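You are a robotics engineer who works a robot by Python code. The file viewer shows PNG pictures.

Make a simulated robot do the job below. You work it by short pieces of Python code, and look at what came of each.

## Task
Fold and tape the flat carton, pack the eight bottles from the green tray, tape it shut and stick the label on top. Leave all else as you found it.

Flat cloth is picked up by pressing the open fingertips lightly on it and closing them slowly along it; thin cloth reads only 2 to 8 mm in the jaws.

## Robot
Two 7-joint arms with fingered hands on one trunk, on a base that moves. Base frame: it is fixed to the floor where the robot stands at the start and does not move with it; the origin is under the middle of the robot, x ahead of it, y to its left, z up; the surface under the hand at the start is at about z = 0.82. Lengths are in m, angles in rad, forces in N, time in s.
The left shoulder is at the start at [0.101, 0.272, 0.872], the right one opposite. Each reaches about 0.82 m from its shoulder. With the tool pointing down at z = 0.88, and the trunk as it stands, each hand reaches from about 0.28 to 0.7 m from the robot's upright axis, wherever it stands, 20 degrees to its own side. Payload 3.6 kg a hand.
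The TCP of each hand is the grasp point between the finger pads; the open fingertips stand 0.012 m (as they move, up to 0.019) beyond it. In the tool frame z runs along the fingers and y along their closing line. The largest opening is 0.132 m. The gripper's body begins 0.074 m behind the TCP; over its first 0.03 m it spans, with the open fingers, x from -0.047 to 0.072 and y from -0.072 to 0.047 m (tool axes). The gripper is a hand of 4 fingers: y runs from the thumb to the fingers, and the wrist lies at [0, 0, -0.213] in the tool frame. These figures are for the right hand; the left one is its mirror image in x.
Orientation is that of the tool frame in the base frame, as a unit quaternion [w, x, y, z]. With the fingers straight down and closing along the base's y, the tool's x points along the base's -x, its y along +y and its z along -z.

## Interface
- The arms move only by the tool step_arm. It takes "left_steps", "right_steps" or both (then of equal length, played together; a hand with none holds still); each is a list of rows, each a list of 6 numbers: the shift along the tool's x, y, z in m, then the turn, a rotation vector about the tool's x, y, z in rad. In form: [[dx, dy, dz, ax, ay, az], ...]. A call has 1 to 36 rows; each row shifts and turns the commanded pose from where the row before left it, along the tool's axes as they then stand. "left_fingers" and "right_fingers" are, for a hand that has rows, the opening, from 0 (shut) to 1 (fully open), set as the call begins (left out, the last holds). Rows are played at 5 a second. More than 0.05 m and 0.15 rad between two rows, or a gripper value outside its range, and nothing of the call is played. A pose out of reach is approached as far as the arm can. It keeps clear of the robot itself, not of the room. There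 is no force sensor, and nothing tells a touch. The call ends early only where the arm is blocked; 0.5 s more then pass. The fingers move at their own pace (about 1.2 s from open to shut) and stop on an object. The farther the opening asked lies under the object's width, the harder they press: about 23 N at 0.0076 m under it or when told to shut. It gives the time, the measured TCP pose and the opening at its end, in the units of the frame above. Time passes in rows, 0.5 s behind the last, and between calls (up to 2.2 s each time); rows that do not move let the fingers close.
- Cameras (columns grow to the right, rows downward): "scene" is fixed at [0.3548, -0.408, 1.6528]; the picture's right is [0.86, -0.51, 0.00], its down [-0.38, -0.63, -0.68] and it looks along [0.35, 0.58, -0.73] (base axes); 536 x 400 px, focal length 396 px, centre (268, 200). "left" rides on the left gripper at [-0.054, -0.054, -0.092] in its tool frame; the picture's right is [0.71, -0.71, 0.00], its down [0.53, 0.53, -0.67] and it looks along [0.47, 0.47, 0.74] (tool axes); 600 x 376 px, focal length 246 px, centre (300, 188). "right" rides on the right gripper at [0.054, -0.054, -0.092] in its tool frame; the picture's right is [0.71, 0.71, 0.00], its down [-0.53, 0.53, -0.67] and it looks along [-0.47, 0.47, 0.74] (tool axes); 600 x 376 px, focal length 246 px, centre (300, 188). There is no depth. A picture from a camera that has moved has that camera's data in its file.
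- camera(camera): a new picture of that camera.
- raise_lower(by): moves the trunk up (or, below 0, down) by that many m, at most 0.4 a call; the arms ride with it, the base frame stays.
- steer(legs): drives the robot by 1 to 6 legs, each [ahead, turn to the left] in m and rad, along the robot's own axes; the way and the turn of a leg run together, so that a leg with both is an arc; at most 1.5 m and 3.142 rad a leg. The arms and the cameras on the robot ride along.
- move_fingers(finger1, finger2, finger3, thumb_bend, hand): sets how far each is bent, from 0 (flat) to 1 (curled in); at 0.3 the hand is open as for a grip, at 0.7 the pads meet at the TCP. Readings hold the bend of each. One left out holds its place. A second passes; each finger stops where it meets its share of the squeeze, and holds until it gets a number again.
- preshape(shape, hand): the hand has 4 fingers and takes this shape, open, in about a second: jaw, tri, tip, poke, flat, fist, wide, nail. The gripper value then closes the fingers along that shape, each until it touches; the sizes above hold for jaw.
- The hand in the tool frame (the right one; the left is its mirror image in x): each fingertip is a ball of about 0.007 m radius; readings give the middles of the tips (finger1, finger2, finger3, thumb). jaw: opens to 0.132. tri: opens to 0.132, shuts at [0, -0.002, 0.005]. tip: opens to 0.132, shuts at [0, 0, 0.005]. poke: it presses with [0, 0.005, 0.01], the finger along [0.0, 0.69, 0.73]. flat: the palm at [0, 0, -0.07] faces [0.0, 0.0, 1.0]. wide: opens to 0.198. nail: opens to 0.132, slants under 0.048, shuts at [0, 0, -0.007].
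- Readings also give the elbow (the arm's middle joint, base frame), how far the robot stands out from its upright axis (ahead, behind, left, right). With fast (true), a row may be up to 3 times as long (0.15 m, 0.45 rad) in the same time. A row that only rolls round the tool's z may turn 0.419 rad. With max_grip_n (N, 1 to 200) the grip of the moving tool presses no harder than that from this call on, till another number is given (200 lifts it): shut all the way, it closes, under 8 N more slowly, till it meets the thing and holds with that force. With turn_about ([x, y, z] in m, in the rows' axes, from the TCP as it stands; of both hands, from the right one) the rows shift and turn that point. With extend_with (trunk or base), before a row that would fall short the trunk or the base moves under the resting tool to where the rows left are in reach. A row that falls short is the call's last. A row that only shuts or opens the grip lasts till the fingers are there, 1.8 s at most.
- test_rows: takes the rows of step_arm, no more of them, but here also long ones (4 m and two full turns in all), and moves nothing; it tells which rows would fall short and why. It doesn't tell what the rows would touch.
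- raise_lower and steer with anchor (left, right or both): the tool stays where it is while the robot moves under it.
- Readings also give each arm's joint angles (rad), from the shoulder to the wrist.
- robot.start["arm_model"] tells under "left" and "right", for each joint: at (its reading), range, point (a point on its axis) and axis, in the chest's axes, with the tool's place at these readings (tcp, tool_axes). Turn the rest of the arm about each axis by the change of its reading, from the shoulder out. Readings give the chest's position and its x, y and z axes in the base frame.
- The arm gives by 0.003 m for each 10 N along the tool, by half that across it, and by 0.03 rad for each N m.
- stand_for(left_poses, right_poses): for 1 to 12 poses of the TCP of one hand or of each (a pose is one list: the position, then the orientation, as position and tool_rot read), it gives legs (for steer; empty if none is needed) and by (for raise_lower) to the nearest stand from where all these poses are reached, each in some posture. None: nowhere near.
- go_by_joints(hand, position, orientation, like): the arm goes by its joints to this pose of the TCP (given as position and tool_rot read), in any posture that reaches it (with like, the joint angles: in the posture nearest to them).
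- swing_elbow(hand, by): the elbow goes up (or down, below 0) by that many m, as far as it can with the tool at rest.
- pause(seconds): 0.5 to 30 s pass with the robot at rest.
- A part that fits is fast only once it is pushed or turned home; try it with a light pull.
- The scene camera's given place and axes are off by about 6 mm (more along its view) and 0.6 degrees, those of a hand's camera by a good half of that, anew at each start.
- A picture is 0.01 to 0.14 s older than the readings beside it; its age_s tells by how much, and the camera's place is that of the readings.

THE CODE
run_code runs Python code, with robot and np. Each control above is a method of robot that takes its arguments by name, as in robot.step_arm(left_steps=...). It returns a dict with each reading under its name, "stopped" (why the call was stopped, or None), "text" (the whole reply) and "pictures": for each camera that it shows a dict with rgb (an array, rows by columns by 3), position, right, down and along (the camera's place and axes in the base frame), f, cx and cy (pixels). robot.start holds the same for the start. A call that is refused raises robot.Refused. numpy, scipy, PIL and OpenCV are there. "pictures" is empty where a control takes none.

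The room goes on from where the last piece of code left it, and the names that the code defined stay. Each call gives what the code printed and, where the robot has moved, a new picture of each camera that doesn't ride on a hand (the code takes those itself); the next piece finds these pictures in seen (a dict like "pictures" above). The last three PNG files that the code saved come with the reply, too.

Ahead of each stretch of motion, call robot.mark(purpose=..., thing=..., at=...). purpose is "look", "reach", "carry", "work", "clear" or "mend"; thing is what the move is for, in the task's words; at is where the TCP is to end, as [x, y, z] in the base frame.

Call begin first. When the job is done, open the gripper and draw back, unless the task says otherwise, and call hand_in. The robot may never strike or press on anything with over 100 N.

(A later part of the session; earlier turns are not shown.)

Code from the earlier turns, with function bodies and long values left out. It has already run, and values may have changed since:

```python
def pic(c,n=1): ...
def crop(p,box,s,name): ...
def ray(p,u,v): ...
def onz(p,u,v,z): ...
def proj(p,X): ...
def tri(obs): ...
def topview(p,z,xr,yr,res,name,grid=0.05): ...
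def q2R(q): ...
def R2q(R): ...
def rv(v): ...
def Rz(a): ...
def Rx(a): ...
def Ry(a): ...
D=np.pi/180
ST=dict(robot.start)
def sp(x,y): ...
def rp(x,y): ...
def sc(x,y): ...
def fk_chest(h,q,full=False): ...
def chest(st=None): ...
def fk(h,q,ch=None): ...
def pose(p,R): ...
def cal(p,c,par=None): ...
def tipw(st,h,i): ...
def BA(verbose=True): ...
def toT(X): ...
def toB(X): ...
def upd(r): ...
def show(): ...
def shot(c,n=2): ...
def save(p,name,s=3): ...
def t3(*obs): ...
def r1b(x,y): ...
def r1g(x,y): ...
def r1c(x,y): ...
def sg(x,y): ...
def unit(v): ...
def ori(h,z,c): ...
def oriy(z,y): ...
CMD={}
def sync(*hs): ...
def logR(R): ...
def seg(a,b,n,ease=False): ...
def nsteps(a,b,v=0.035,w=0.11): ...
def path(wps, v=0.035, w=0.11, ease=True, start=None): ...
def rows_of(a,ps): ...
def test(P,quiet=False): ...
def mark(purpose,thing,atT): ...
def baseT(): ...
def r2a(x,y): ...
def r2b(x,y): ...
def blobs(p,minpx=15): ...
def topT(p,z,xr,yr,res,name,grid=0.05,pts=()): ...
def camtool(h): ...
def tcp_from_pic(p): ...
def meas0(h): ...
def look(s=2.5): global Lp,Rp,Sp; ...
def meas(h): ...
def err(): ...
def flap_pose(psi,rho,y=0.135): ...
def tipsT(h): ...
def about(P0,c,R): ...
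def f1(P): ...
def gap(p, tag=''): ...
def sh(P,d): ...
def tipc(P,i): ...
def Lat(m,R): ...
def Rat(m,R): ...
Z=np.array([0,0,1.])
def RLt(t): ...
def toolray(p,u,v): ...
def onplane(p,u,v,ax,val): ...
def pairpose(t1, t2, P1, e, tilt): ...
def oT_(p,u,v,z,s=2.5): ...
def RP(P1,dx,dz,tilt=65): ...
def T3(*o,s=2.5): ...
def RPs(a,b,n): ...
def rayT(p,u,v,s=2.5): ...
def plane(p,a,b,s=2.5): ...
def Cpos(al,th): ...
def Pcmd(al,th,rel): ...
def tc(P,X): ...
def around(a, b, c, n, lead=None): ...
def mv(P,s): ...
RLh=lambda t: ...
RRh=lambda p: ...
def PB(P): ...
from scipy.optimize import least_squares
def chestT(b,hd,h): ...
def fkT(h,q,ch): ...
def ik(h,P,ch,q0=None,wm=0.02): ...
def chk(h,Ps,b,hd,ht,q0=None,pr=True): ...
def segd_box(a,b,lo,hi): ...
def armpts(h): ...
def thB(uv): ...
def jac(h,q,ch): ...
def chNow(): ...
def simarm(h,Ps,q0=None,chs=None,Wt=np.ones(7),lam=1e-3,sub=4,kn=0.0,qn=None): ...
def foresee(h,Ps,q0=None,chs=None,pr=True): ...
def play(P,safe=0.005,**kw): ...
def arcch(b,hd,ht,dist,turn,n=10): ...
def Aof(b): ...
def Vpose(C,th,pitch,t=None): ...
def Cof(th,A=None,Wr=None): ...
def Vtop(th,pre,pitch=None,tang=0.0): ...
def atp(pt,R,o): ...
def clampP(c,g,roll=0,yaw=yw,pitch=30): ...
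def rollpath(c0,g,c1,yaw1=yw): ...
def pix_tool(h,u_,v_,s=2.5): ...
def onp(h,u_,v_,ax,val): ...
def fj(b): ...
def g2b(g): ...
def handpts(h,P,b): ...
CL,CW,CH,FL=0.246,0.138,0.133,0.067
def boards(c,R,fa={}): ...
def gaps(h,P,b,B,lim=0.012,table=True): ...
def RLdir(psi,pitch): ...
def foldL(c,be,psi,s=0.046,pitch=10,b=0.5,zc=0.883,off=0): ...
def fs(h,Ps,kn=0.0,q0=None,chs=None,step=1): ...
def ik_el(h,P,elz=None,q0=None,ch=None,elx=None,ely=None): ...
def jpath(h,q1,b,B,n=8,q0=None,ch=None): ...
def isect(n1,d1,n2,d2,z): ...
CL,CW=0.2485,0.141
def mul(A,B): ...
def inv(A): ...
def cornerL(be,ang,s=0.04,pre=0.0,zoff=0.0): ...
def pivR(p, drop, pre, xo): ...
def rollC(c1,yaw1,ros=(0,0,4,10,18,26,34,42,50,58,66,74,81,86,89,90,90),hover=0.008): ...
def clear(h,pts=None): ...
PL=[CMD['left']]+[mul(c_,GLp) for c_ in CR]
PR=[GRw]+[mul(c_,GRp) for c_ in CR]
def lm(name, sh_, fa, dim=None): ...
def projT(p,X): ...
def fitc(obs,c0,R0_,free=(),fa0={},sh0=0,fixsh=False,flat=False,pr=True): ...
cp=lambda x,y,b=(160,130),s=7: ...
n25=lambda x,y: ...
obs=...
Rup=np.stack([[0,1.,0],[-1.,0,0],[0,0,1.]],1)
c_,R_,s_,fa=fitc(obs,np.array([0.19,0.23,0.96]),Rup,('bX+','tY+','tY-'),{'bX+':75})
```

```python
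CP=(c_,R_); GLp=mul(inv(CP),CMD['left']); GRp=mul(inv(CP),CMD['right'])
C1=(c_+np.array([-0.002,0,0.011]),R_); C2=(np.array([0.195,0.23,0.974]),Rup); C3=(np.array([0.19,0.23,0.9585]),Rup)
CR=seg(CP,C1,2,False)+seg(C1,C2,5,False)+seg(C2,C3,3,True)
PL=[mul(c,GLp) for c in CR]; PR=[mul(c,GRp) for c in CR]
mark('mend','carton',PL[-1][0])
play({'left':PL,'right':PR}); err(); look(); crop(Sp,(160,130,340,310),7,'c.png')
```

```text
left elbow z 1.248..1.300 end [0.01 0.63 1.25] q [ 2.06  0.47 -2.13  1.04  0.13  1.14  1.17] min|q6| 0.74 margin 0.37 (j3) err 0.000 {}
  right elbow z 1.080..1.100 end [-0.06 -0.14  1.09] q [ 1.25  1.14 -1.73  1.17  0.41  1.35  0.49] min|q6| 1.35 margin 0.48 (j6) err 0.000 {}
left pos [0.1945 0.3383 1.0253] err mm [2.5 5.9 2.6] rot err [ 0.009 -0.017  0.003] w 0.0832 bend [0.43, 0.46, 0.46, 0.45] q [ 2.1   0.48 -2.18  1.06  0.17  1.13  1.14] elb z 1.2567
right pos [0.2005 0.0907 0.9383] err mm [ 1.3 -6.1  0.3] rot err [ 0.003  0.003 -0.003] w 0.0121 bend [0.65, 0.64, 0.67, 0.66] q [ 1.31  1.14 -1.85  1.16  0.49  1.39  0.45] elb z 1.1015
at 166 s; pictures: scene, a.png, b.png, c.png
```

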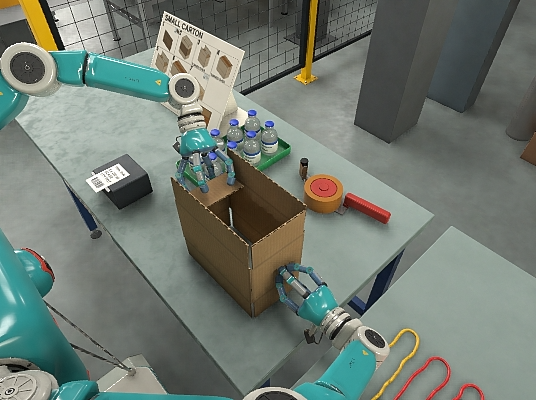

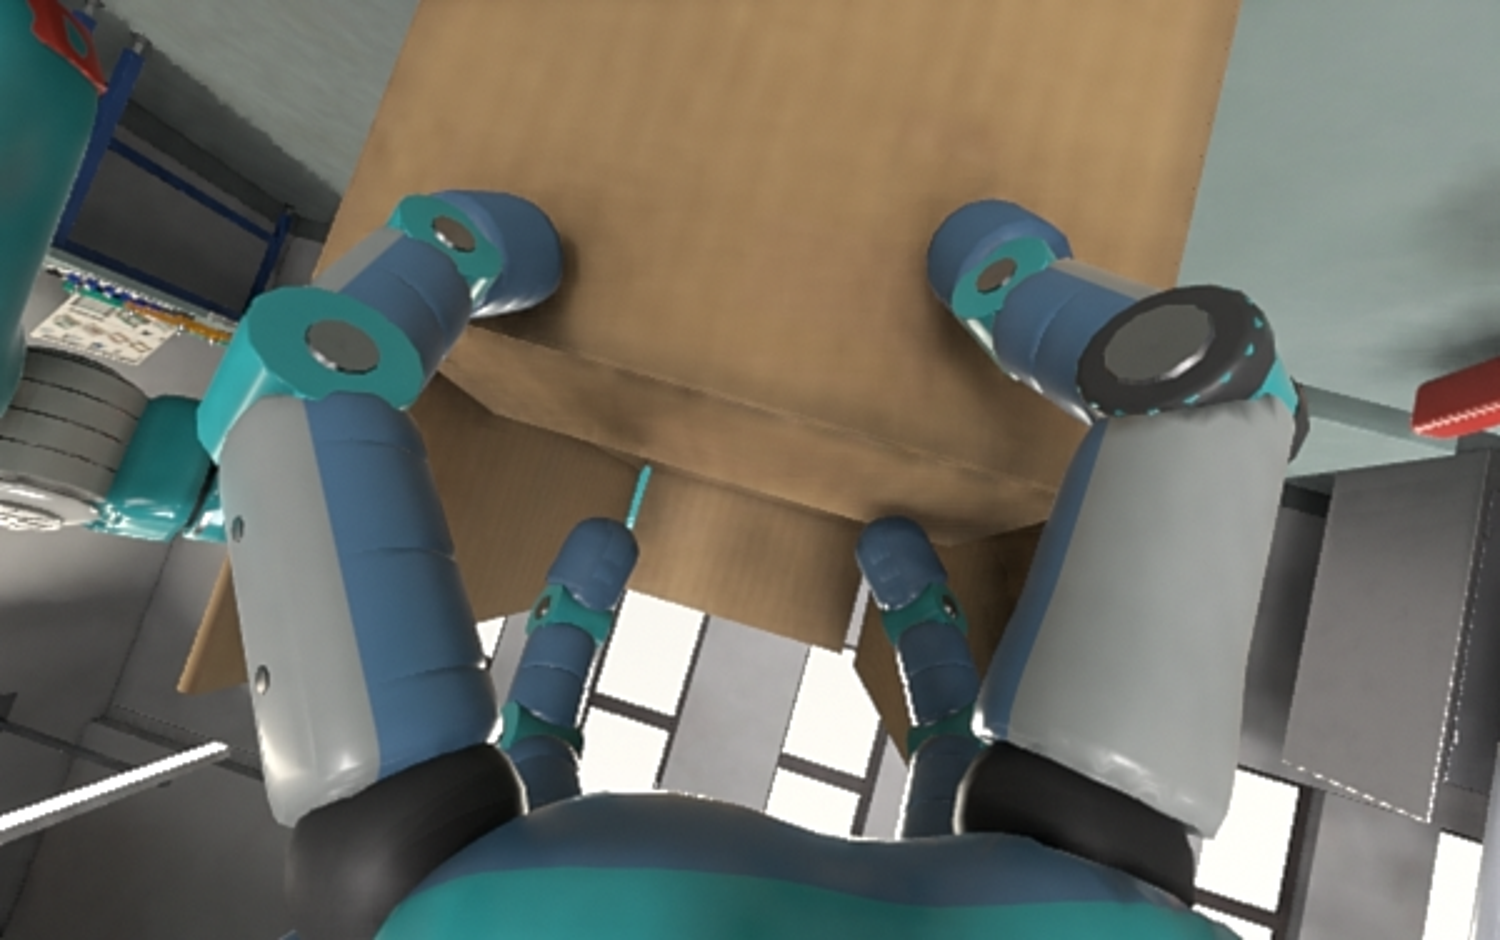

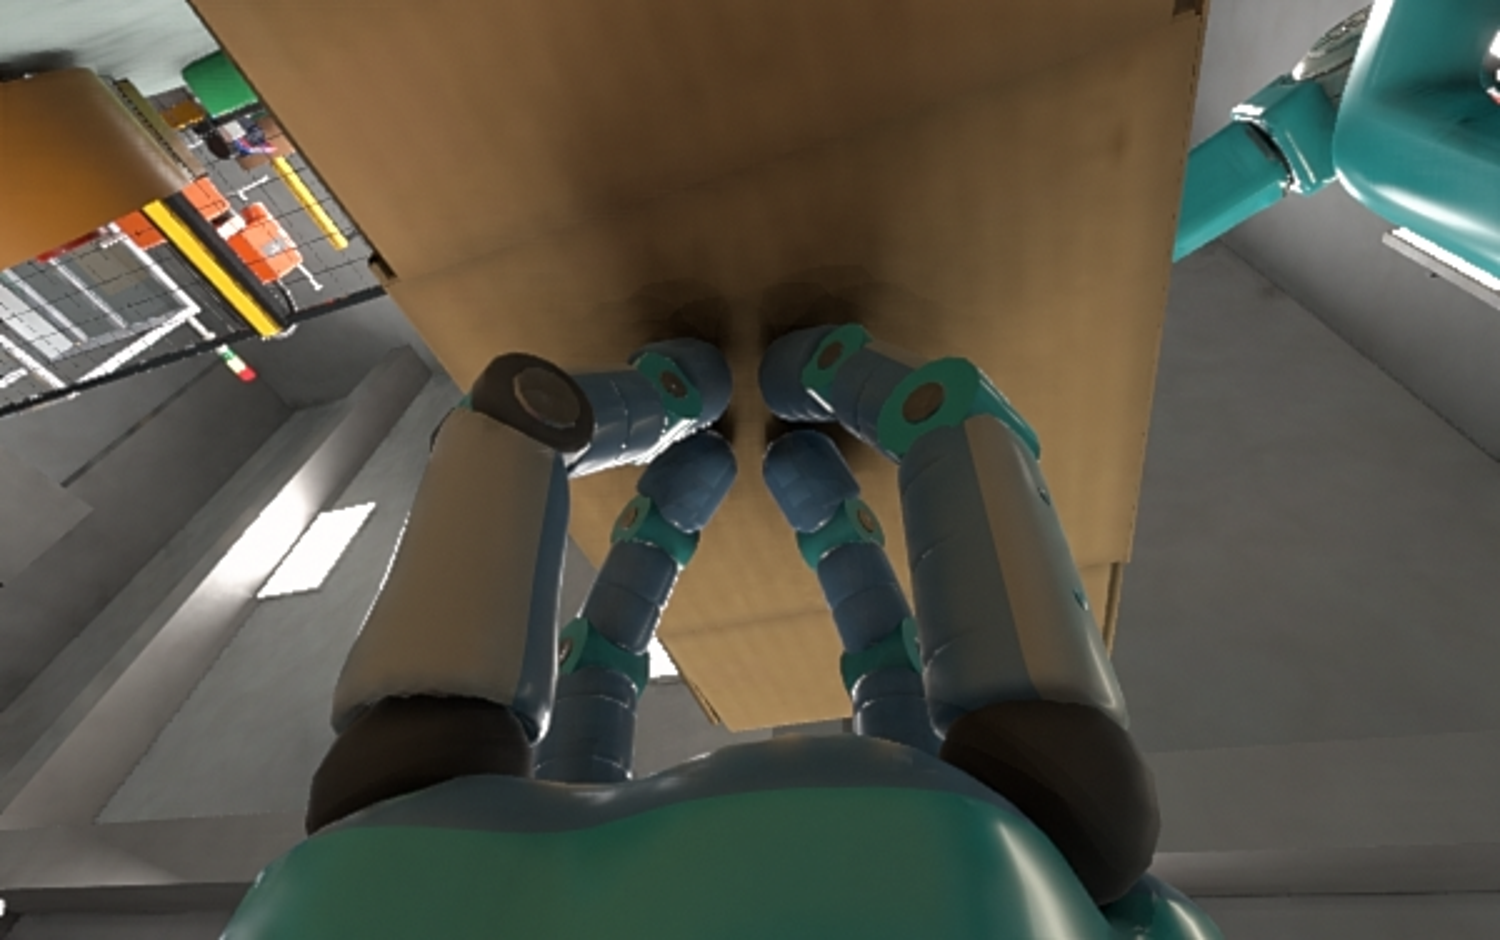

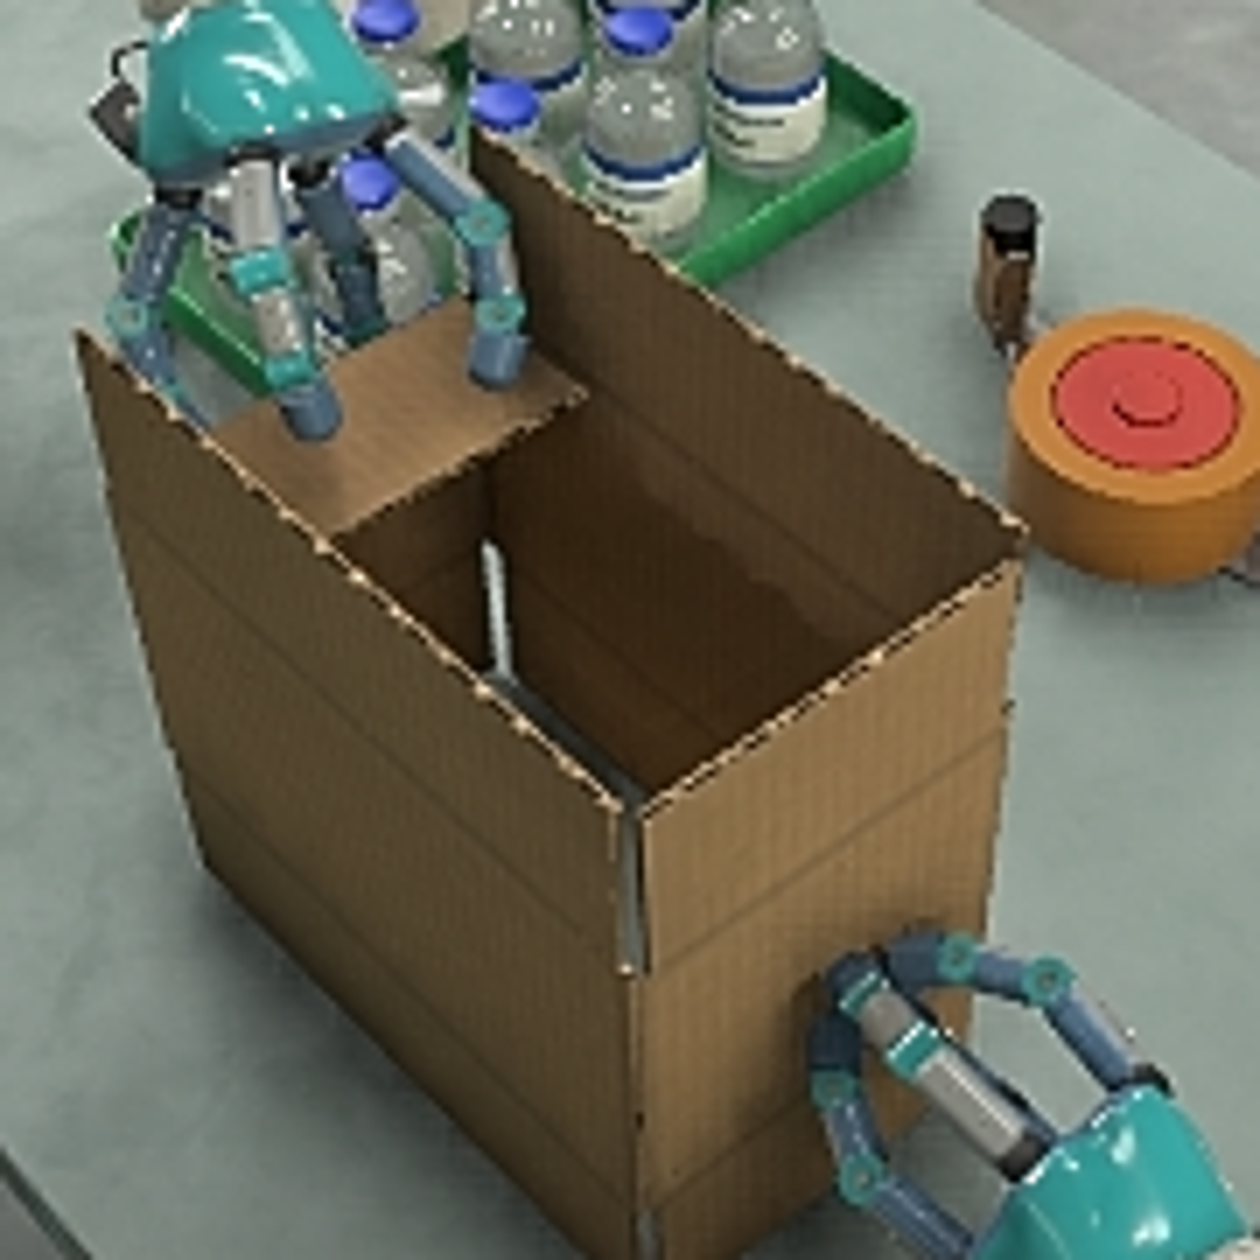

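```python
crop(Sp,(180,230,320,330),9,'a.png')
obs=[(Sp,('L',1,1,1),cp(77,330)),(Sp,('L',1,-1,1),cp(620,807)),(Sp,('L',1,1,-1),cp(474,125)),(Sp,('L',1,-1,-1),cp(1027,525)),(Sp,('S',1,-1,1),cp(643,816)),(Sp,('S',1,-1,-1),cp(1020,560)),
(Sp,('c',1,-1,1),cp(635,975)),(Sp,('c',1,-1,-1),cp(1008,718)),(Sp,('c',-1,-1,1),cp(645,1222)),(Sp,('L',-1,1,-1),cp(512,672)),(Sp,('c',-1,1,-1),cp(492,542)),(Sp,('S',1,1,-1),cp(590,395)),(Sp,('L',-1,1,1),cp(205,865)),
(Rp,('c',-1,-1,-1),n25(385,282)),(Rp,('c',-1,-1,1),n25(1200,10)),(Rp,('c',1,-1,-1),n25(657,637)),(Rp,('c',1,-1,1),n25(1128,562))]
c_,R_,s_,fa=fitc(obs,np.array([0.19,0.23,0.96]),Rup,('bX+','tY+','tY-'),{'bX+':85})
for n in [('L',-1,1,1),('L',-1,-1,1),('L',-1,1,-1),('L',-1,-1,-1)]: print(n,np.round(c_+R_@lm(n,s_,fa),4))
print([np.round(R_.T@(t-c_),4) for t in tipsT('left')]); print([np.round(R_.T@(t-c_),4) for t in tipsT('right')])
```

```text
c [0.1888 0.232  0.9578] X [-0.004  1.    -0.009] Z [0.005 0.009 1.   ] yaw 0.2 shear 1.9 {'bX+': 90.2, 'tY+': -0.8, 'tY-': 1.9} 
res [[0.1, -1.3], [-0.5, -0.5], [-1.4, -0.4], [-1.1, 1.0], [-0.0, -0.7], [-0.6, -0.4], [0.3, -0.3], [0.9, -2.1], [0.6, -0.9], [-0.2, -0.3], [0.4, -0.5], [-0.7, 0.0], [-0.1, -0.2], [-2.4, 0.2], [4.0, -1.3], [-1.1, 1.4], [0.2, 1.6]]
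('L', -1, 1, 1) [0.1163 0.3532 0.8236]
('L', -1, -1, 1) [0.1172 0.1127 0.8257]
('L', -1, 1, -1) [0.2559 0.349  0.8229]
('L', -1, -1, -1) [0.2568 0.1085 0.825 ]
[array([0.131 , 0.0353, 0.052 ]), array([0.0791, 0.0226, 0.0947]), array([ 0.0759, -0.0404,  0.0765]), array([ 0.1277, -0.0343,  0.0324])]
[array([-0.1348,  0.001 , -0.0273]), array([-0.1344, -0.0047, -0.0071]), array([-0.1368, -0.0229, -0.0147]), array([-0.1366, -0.0175, -0.0322])]
at 166 s; pictures: a.png
```

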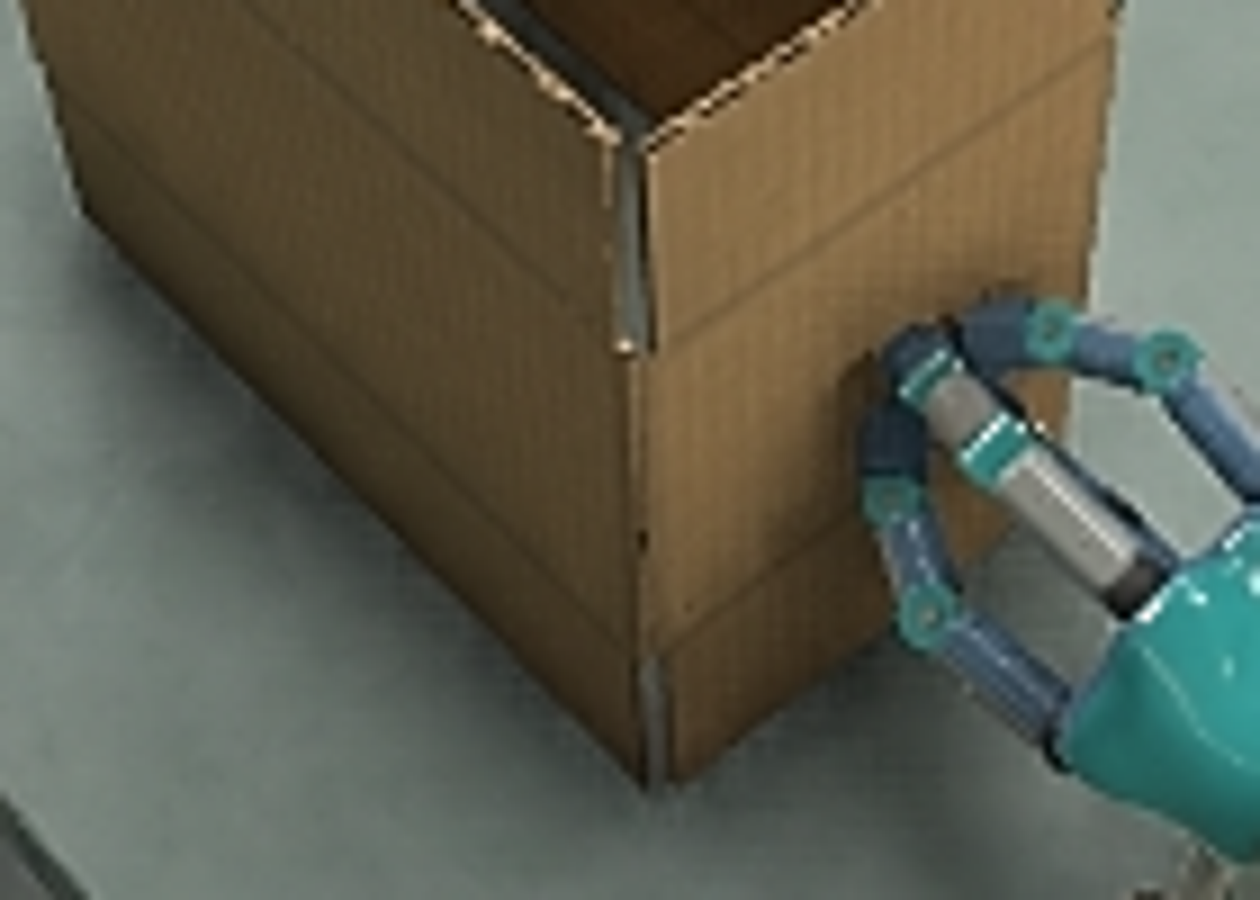

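```python
def plusP(h,pitch,s,bLo,be=90,off=0.0,lo='th'):
    # pose in carton frame; thumb (lowest finger) on the short flap of this hand's end
    sx=1 if h=='left' else -1
    d=np.array([-sx*np.sin(be*D),0,np.cos(be*D)]); n=np.array([sx*np.cos(be*D),0,np.sin(be*D)])
    tip=np.array([sx*CL/2,0,CH/2-0.0035])+d*s+n*(0.0095+off)
    z=np.array([-sx*np.cos(pitch*D),0,-np.sin(pitch*D)]); up=np.array([-sx*np.sin(pitch*D),0,np.cos(pitch*D)])
    R=np.stack([np.cross(up,z),up,z],1); r_,z_=fj(bLo)[3]
    return (tip+up*r_-z*z_,R)
cU=np.array([0.189,0.232,0.9535]); CU=(cU,Rup)
for pitch in (30,40,50):
  for s in (0.03,0.04):
    for bLo in (0.5,0.4,0.3):
        Pq=mul(CU,plusP('right',pitch,s,bLo)); g=gaps('right',Pq,[0.13,0.5,0.13,bLo],boards(cU,Rup,{'bX+':90,'bX-':90}),0.02)
        X,Rr,N=handpts('right',Pq,[0.3,0.5,0.3,bLo]); t=Rup.T@(X[N.index('f1.tip')]-cU)-[-CL/2,0,CH/2]
        print(pitch,s,bLo,'lat tip',np.round(t,3),{k:v for k,v in g.items() if k in('bY+','bY-','wX-')})
```

```text
30 0.03 0.5 lat tip [0.05  0.073 0.04 ] {'bY+': (4, 'f1.m'), 'wX-': (1, 'th.m'), 'bY-': (4, 'f3.m')}
30 0.03 0.4 lat tip [0.058 0.073 0.055] {'bY+': (11, 'f1.p'), 'wX-': (7, 'th.m'), 'bY-': (11, 'f3.p')}
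30 0.03 0.3 lat tip [0.066 0.073 0.069] {'wX-': (12, 'th.m')}
30 0.04 0.5 lat tip [0.06  0.073 0.04 ] {'bY+': (-1, 'f1.p'), 'wX-': (3, 'th.m'), 'bY-': (-1, 'f3.p')}
30 0.04 0.4 lat tip [0.068 0.073 0.055] {'bY+': (11, 'f1.p'), 'wX-': (11, 'th.m'), 'bY-': (11, 'f3.p')}
30 0.04 0.3 lat tip [0.076 0.073 0.069] {'wX-': (18, 'th.m')}
40 0.03 0.5 lat tip [0.056 0.073 0.036] {'bY+': (3, 'f1.p'), 'wX-': (5, 'th.m'), 'bY-': (3, 'f3.p')}
40 0.03 0.4 lat tip [0.066 0.073 0.049] {'bY+': (14, 'f1.m'), 'wX-': (10, 'th.m'), 'bY-': (14, 'f3.m')}
40 0.03 0.3 lat tip [0.077 0.073 0.062] {'wX-': (16, 'th.m')}
40 0.04 0.5 lat tip [0.066 0.073 0.036] {'bY+': (3, 'f1.p'), 'wX-': (10, 'th.m'), 'bY-': (3, 'f3.p')}
40 0.04 0.4 lat tip [0.076 0.073 0.049] {'bY+': (14, 'f1.m'), 'wX-': (16, 'th.m'), 'bY-': (14, 'f3.m')}
40 0.04 0.3 lat tip [0.087 0.073 0.062] {'bY+': (17, 'cam')}
50 0.03 0.5 lat tip [0.06  0.073 0.031] {'bY+': (6, 'f1.m'), 'wX-': (9, 'th.m'), 'bY-': (6, 'f3.m')}
50 0.03 0.4 lat tip [0.073 0.073 0.042] {'bY+': (14, 'f1.m'), 'wX-': (14, 'th.m'), 'bY-': (14, 'f3.m')}
50 0.03 0.3 lat tip [0.086 0.073 0.053] {'wX-': (19, 'th.d')}
50 0.04 0.5 lat tip [0.07  0.073 0.031] {'bY+': (6, 'f1.m'), 'wX-': (15, 'th.m'), 'bY-': (6, 'f3.m')}
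50 0.04 0.4 lat tip [0.083 0.073 0.042] {'bY+': (14, 'f1.m'), 'bY-': (14, 'f3.m')}
50 0.04 0.3 lat tip [0.096 0.073 0.053] {'bY+': (15, 'cam')}
at 166 s; pictures: none, as the robot has not moved
```

```python
L1_=sh(CMD['left'],[0,0,-0.004]); R1_=sh(CMD['right'],[0,0,-0.0055]); L2_=sh(L1_,[0.002,0.006,0]); R2_=sh(R1_,[0,-0.012,0])
mark('carry','carton',L2_[0])
play(path({'left':[L1_,L2_],'right':[R1_,R2_]},v=0.004)); err(); look(); crop(Sp,(160,130,340,330),6,'c.png')
```

```text
left elbow z 1.245..1.249 end [0.01 0.63 1.25] q [ 2.06  0.48 -2.14  1.04  0.14  1.14  1.15] min|q6| 1.13 margin 0.40 (j3) err 0.000 {}
  right elbow z 1.090..1.097 end [-0.05 -0.14  1.09] q [ 1.27  1.13 -1.8   1.13  0.45  1.4   0.47] min|q6| 1.37 margin 0.60 (j6) err 0.000 {}
left pos [0.1958 0.3397 1.0213] err mm [1.8 1.4 2.7] rot err [-0.001 -0.012  0.003] w 0.082 bend [0.45, 0.46, 0.45, 0.45] q [ 2.08  0.48 -2.17  1.05  0.17  1.14  1.13] elb z 1.2499
right pos [0.1982 0.0845 0.9314] err mm [-1.  -0.3 -1. ] rot err [ 0.002 -0.     0.001] w 0.0123 bend [0.66, 0.66, 0.67, 0.66] q [ 1.3   1.13 -1.84  1.13  0.48  1.41  0.45] elb z 1.0928
at 167 s; pictures: scene, a.png, b.png, c.png
```

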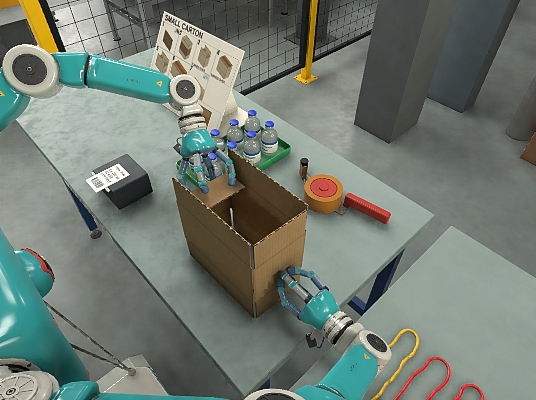

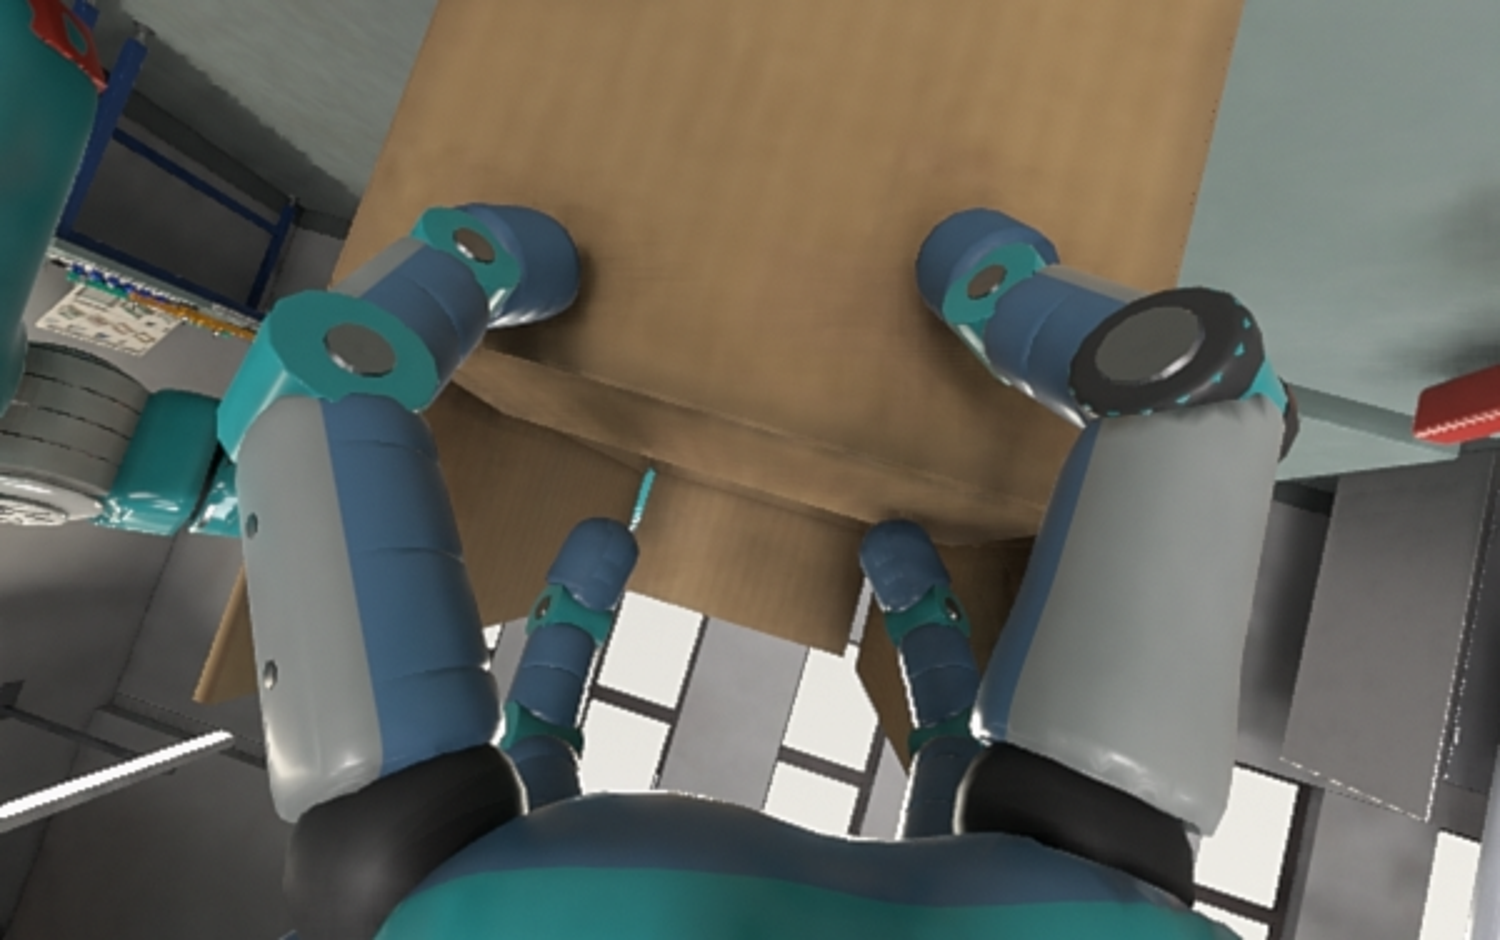

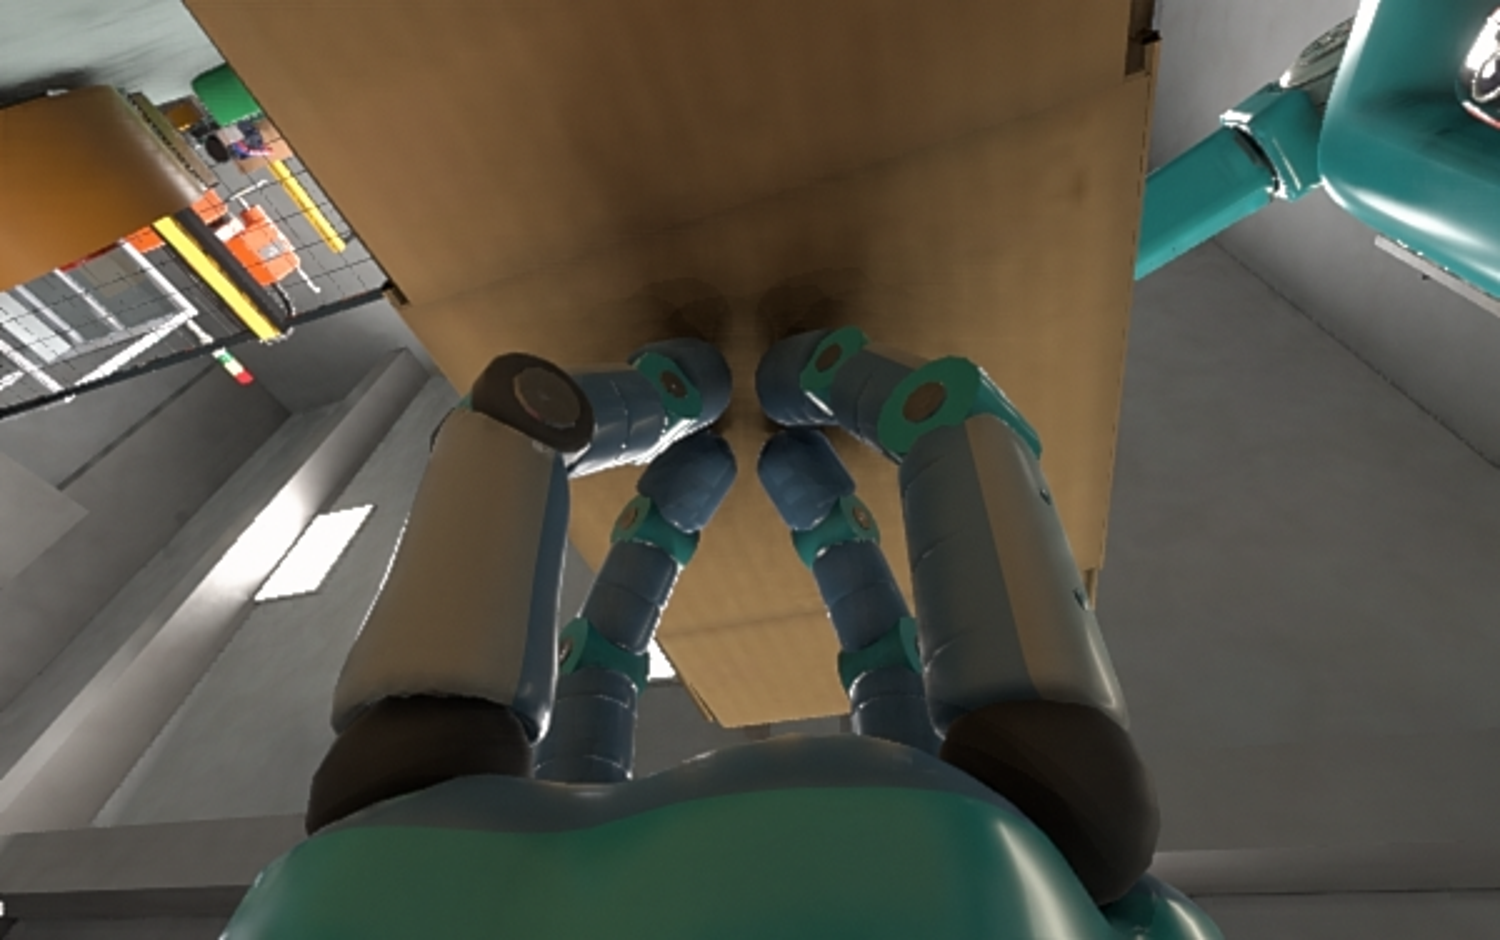

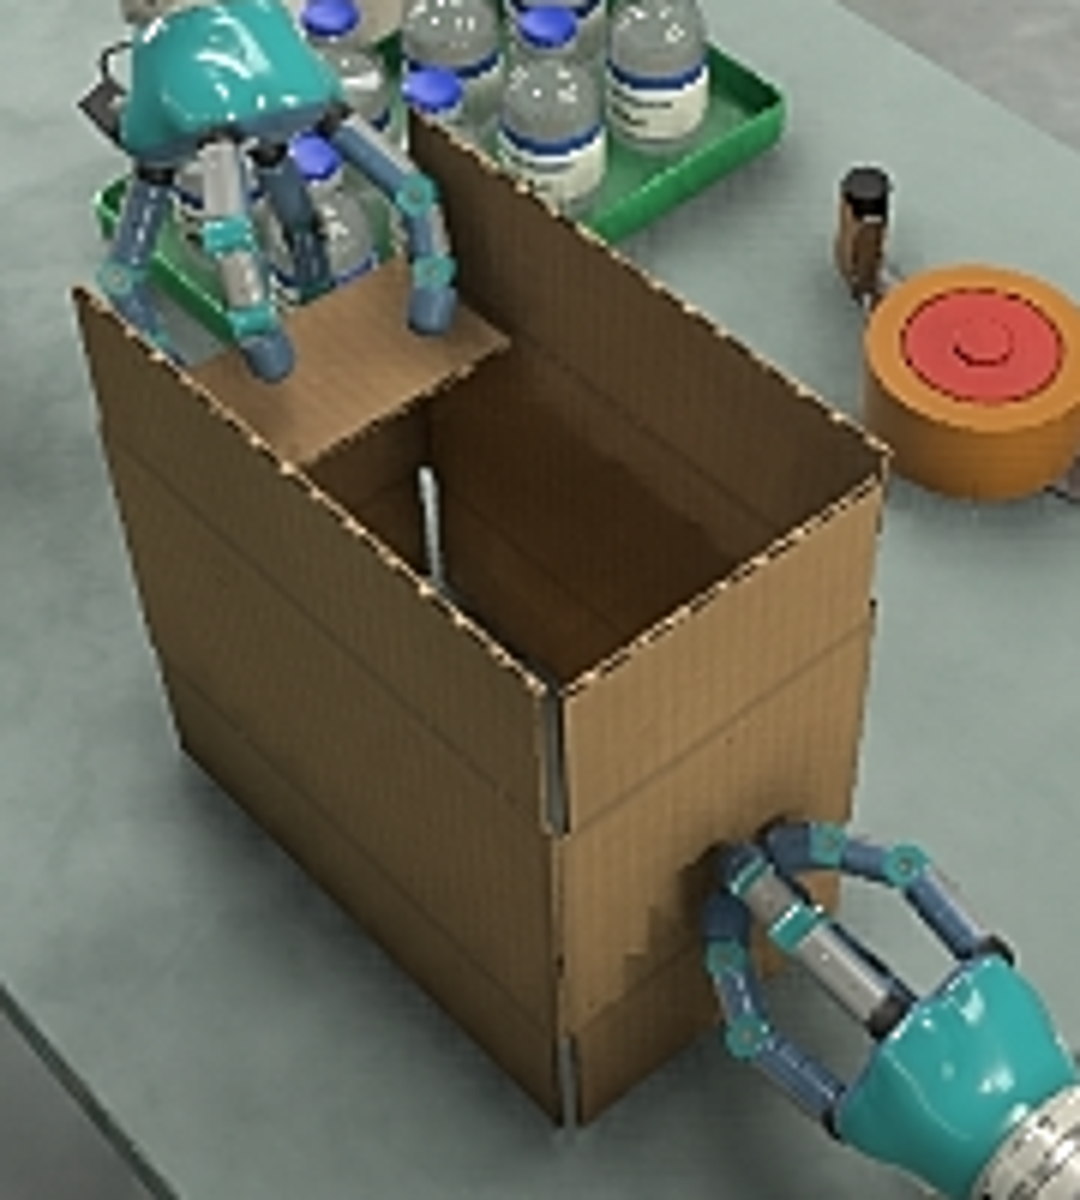

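```python
c6=lambda x,y: cp(x,y,(160,130),6)
obs=[(Sp,('L',1,1,1),c6(73,287)),(Sp,('L',1,-1,1),c6(543,690)),(Sp,('L',1,1,-1),c6(410,108)),(Sp,('L',1,-1,-1),c6(888,450)),(Sp,('S',1,-1,1),c6(563,697)),(Sp,('S',1,-1,-1),c6(882,478)),
(Sp,('c',1,-1,1),c6(557,836)),(Sp,('c',1,-1,-1),c6(874,615)),(Sp,('c',-1,-1,1),c6(566,1040)),(Sp,('c',-1,1,-1),c6(428,468)),(Sp,('S',1,1,-1),c6(510,342)),(Sp,('L',-1,1,1),c6(183,748)),(Sp,('L',-1,-1,1),c6(560,1126)),
(Rp,('c',-1,-1,-1),n25(398,305)),(Rp,('c',-1,-1,1),n25(1150,68)),(Rp,('c',1,-1,-1),n25(657,637)),(Rp,('c',1,-1,1),n25(1101,570))]
c_,R_,s_,fa=fitc(obs,cU,Rup,('bX+','tY+'),{'bX+':85})
cU=np.array([c_[0],c_[1],0.9538]); RU=Rz(np.arctan2(-R_[0,0],R_[1,0]))@Rup; CU=(cU,RU); BU=boards(cU,RU,{'bX+':90})
pre=mul(CU,plusP('right',42,0.045,0.42,0,0.03))
mid=(CMD['right'][0]+np.array([0,-0.035,0.06]),seg(CMD['right'],pre,3,False)[0][1])
P=path({'right':[mid,pre]},v=0.035,w=0.13,ease=False)
for p_ in P['right']: print(np.round(p_[0],3),gaps('right',p_,0.42,BU,0.02))
print(gaps('right',pre,[0.1,0.42,0.1,0.42],BU,0.03))
mark('reach','short flap of the carton',pre[0])
play(P,right_fingers=0.7)
upd(robot.move_fingers(hand='right',finger1=0.1,finger3=0.1)); err(); print(ST['right_fingertips']); look()
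```

```text
c [0.1911 0.2305 0.9566] X [-0.011  1.    -0.01 ] Z [0.004 0.011 1.   ] yaw 0.6 shear 1.9 {'bX+': 91.2, 'tY+': -0.9} 
res [[0.1, -1.3], [-0.5, -0.2], [-1.3, -0.2], [-1.1, 0.7], [-0.0, -0.3], [-0.5, -0.3], [0.2, -0.4], [0.6, -2.3], [0.3, 0.3], [0.1, -0.8], [-0.5, 0.0], [-0.3, -0.7], [0.2, 0.3], [-2.6, 0.3], [1.7, -0.9], [-2.0, 1.2], [-0.2, 1.0]]
[0.199 0.073 0.952] {'wX-': (13, 'f2.tip'), 'bX-': (19, 'f2.tip')}
[0.199 0.061 0.972] {}
[0.199 0.05  0.992] {}
[0.198 0.06  1.015] {'bX-': (14, 'f2.tip')}
[0.197 0.069 1.037] {'bX-': (0, 'f2.tip')}
[0.195 0.079 1.06 ] {'bX-': (9, 'f2.tip')}
[0.194 0.089 1.082] {'bY+': (17, 'f1.tip'), 'bX-': (4, 'f3.tip'), 'bY-': (14, 'f3.tip')}
[0.192 0.098 1.104] {'bY+': (14, 'f1.tip'), 'bX-': (8, 'f1.tip'), 'bY-': (14, 'f3.tip')}
{}
  right elbow z 1.120..1.274 end [-0.09 -0.11  1.27] q [ 2.12  1.26 -2.13  1.33 -0.13  1.28  1.63] min|q6| 1.20 margin 0.44 (j3) err 0.000 {}
left pos [0.1952 0.3399 1.0213] err mm [1.1 1.5 2.6] rot err [-0.003 -0.007  0.003] w 0.0815 bend [0.45, 0.46, 0.45, 0.45] q [ 2.08  0.48 -2.17  1.05  0.18  1.14  1.13] elb z 1.2494
right pos [0.1934 0.0972 1.1041] err mm [ 0.9 -1.2 -0.3] rot err [-0.001 -0.    -0.002] w 0.0867 bend [0.16, 0.42, 0.17, 0.4] q [ 2.13  1.26 -2.15  1.33 -0.12  1.28  1.62] elb z 1.2788
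[[0.0873, -0.0007, -0.0031], [-0.0007, 0.0528, 0.0045], [-0.086, 0.0002, -0.0024], [0.0, -0.0536, 0.0059]]
at 170 s; pictures: scene, a.png, b.png, c.png
```

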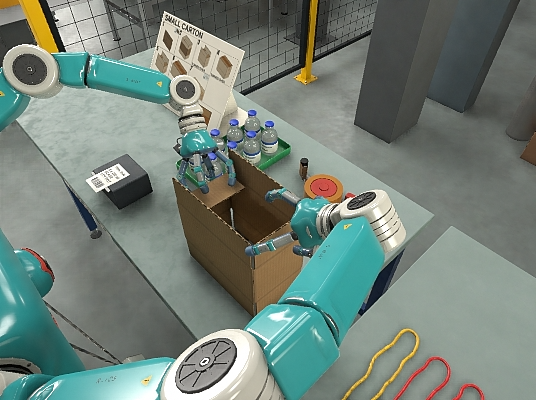

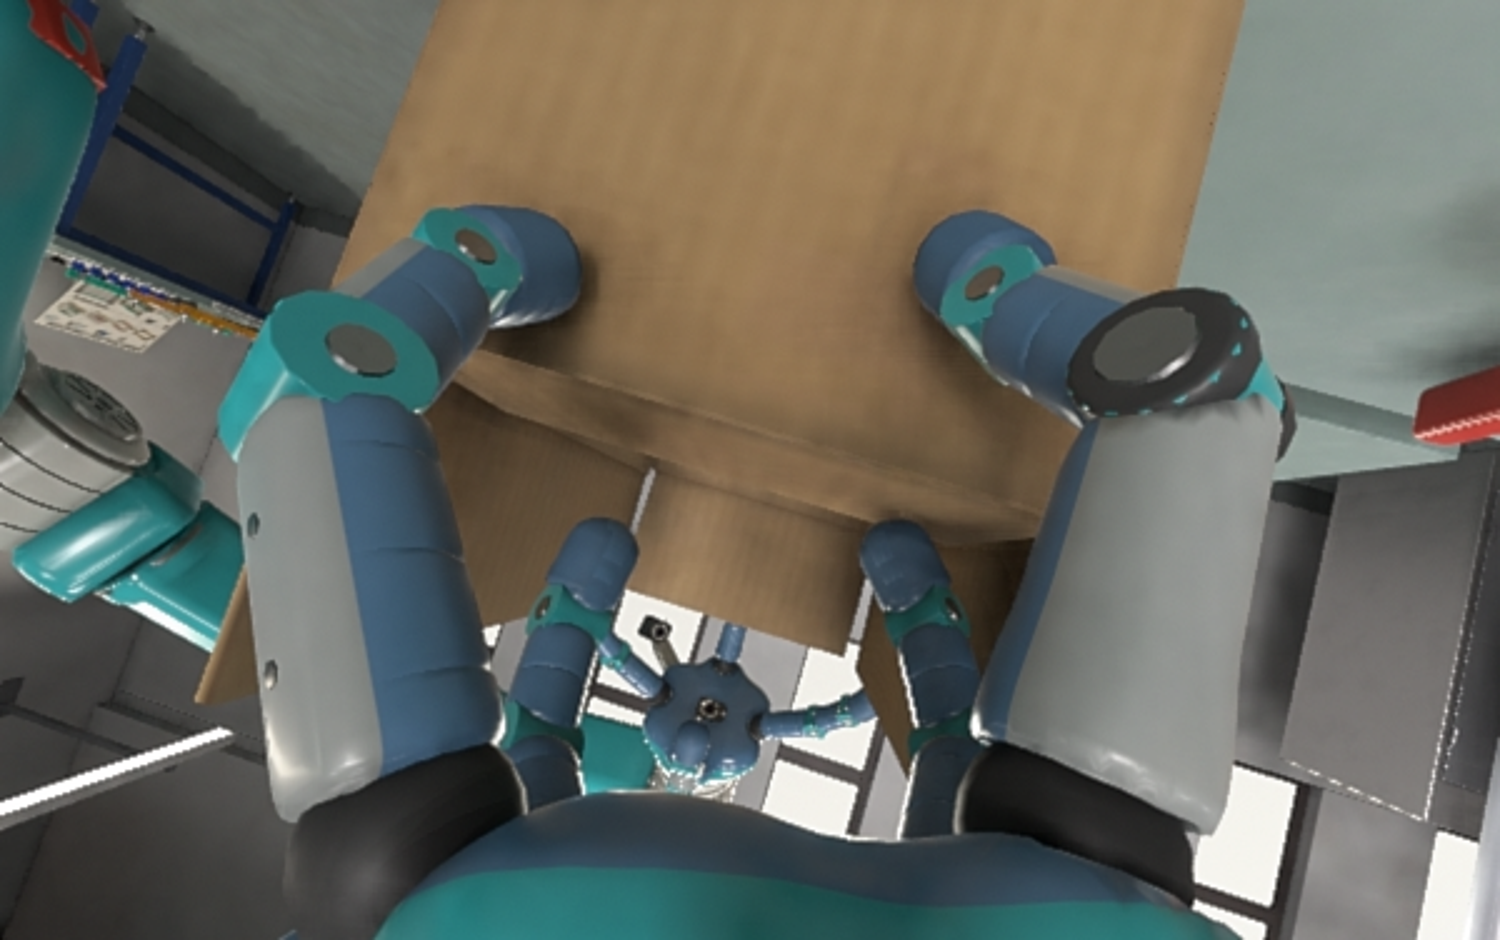

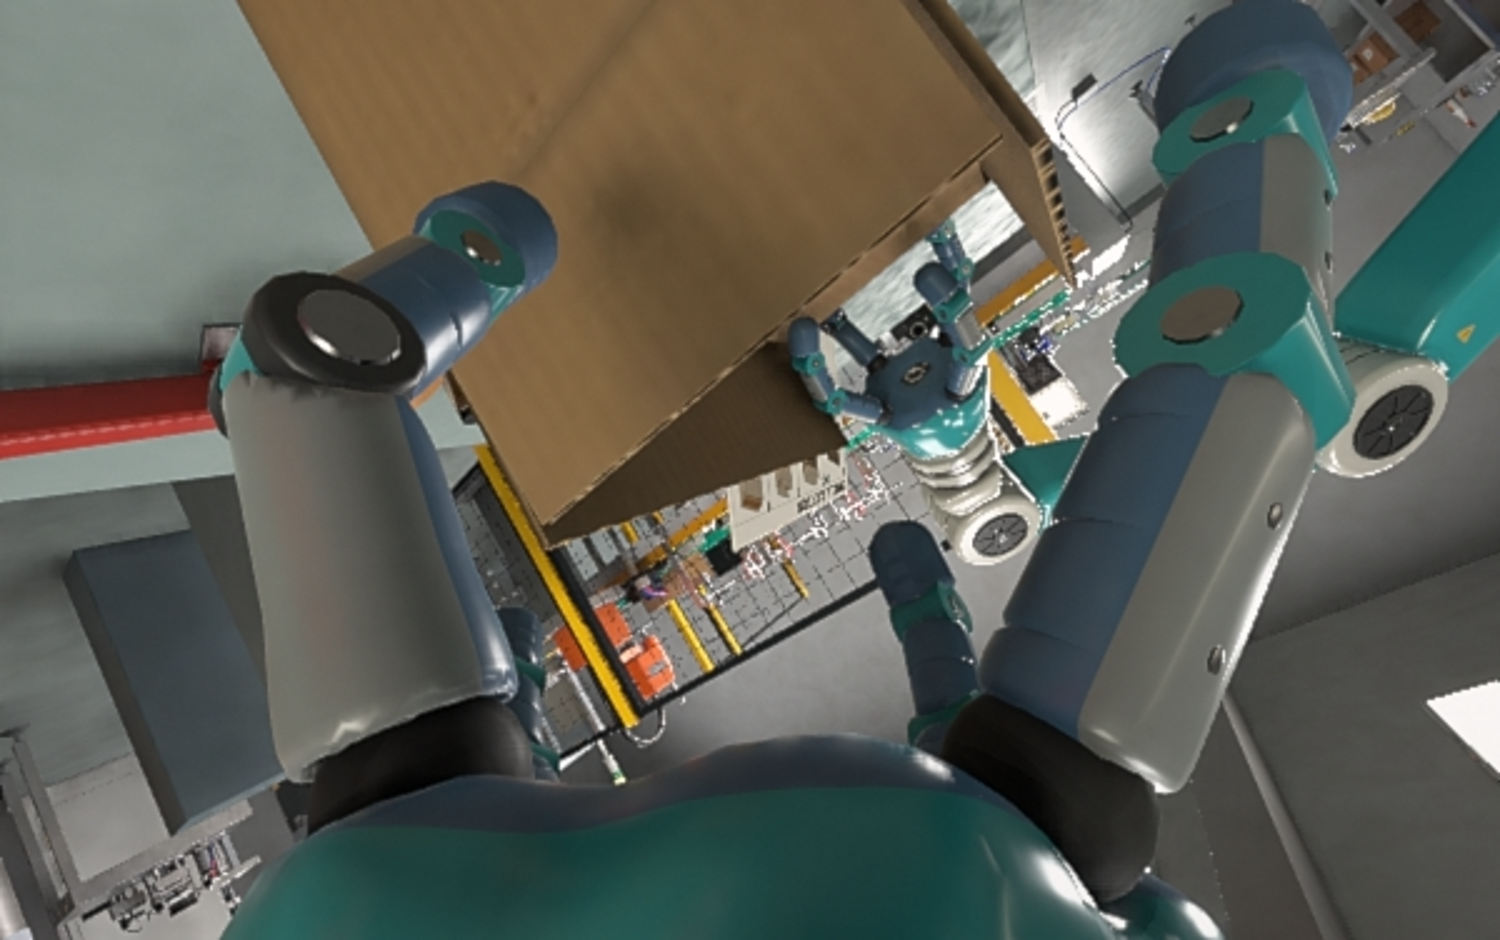

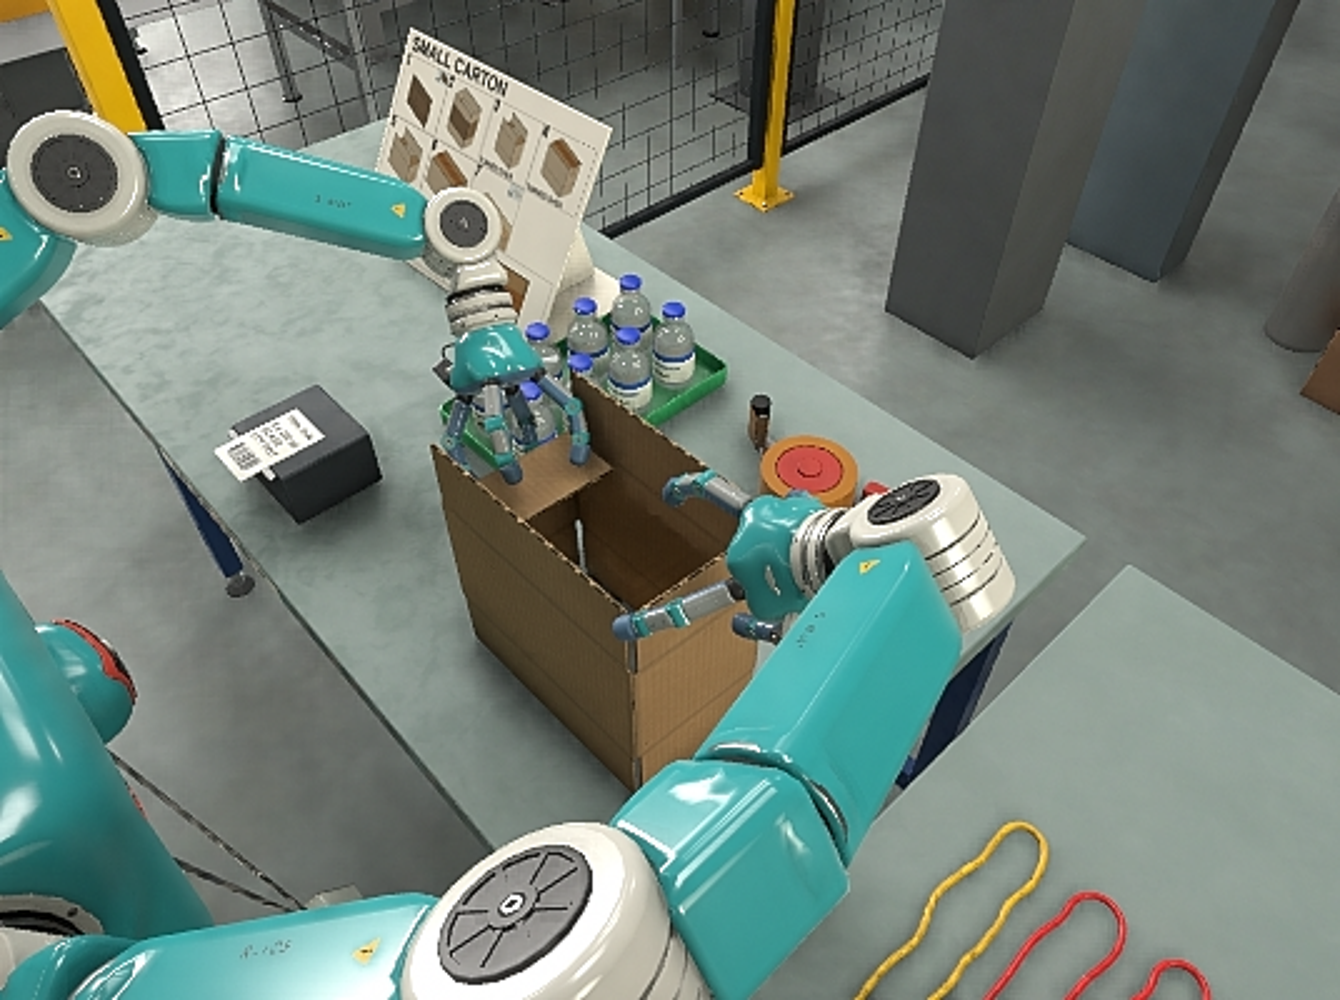

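```python
for w in (0.009,0.0105): print(w,onp('right',1203,315,1,-w-0.001),onp('right',1222,118,1,-w+0.001),'thumb',onp('right',350,325,0,w+0.001),onp('right',484,247,0,w-0.001))
print(ST['text'][:1500])
```

```text
0.009 [ 0.0633 -0.01   -0.0453] [ 0.078  -0.008  -0.0194] thumb [ 0.01   -0.0601 -0.0429] [ 0.008  -0.0559 -0.0147]
0.0105 [ 0.063  -0.0115 -0.0469] [ 0.0772 -0.0095 -0.0218] thumb [ 0.0115 -0.0599 -0.0446] [ 0.0095 -0.0559 -0.0172]
time_s: 0.0
left_position: [0.5001, 0.2629, 0.9655]
left_tool_rot: [-0.001, 0.0, 1.0, 0.0]
left_grip_width: 0.1319
left_shape: jaw
left_bend: [0.3, 0.3, 0.3, 0.3]
left_fingertips: [[-0.0728, 0.0005, 0.005], [0.0004, 0.0734, 0.0059], [0.0735, 0.0, 0.0049], [0.0, -0.0732, 0.005]]
left_joint angles: [2.389, 1.168, -1.395, 1.361, -1.056, 2.011, -0.745]
left_elbow: [0.3076, 0.4327, 1.0456]
right_position: [0.4597, -0.147, 1.0095]
right_tool_rot: [-0.001, 0.0, 1.0, 0.0]
right_grip_width: 0.1319
right_shape: jaw
right_bend: [0.3, 0.3, 0.3, 0.3]
right_fingertips: [[0.0719, -0.0004, 0.004], [-0.0002, 0.0718, 0.0053], [-0.0721, 0.0004, 0.0048], [0.0002, -0.0736, 0.0048]]
right_joint angles: [2.545, 0.925, -1.398, 1.276, 2.227, -2.011, -0.515]
right_elbow: [0.3146, -0.357, 1.0848]
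trunk travel left (down, up): [-0.125, 0.551]
robot x, y, heading: [-0.0033, 0.0011, -0.0]
stands out: [0.58, 0.25, 0.501, 0.423]
chest position: [0.0608, -0.0006, 0.8476]
chest axes: [[0.9594, 0.0, -0.282], [0.0, 1.0, 0.0], [0.282, 0.0, 0.9594]]
at 170 s; pictures: none, as the robot has not moved
```

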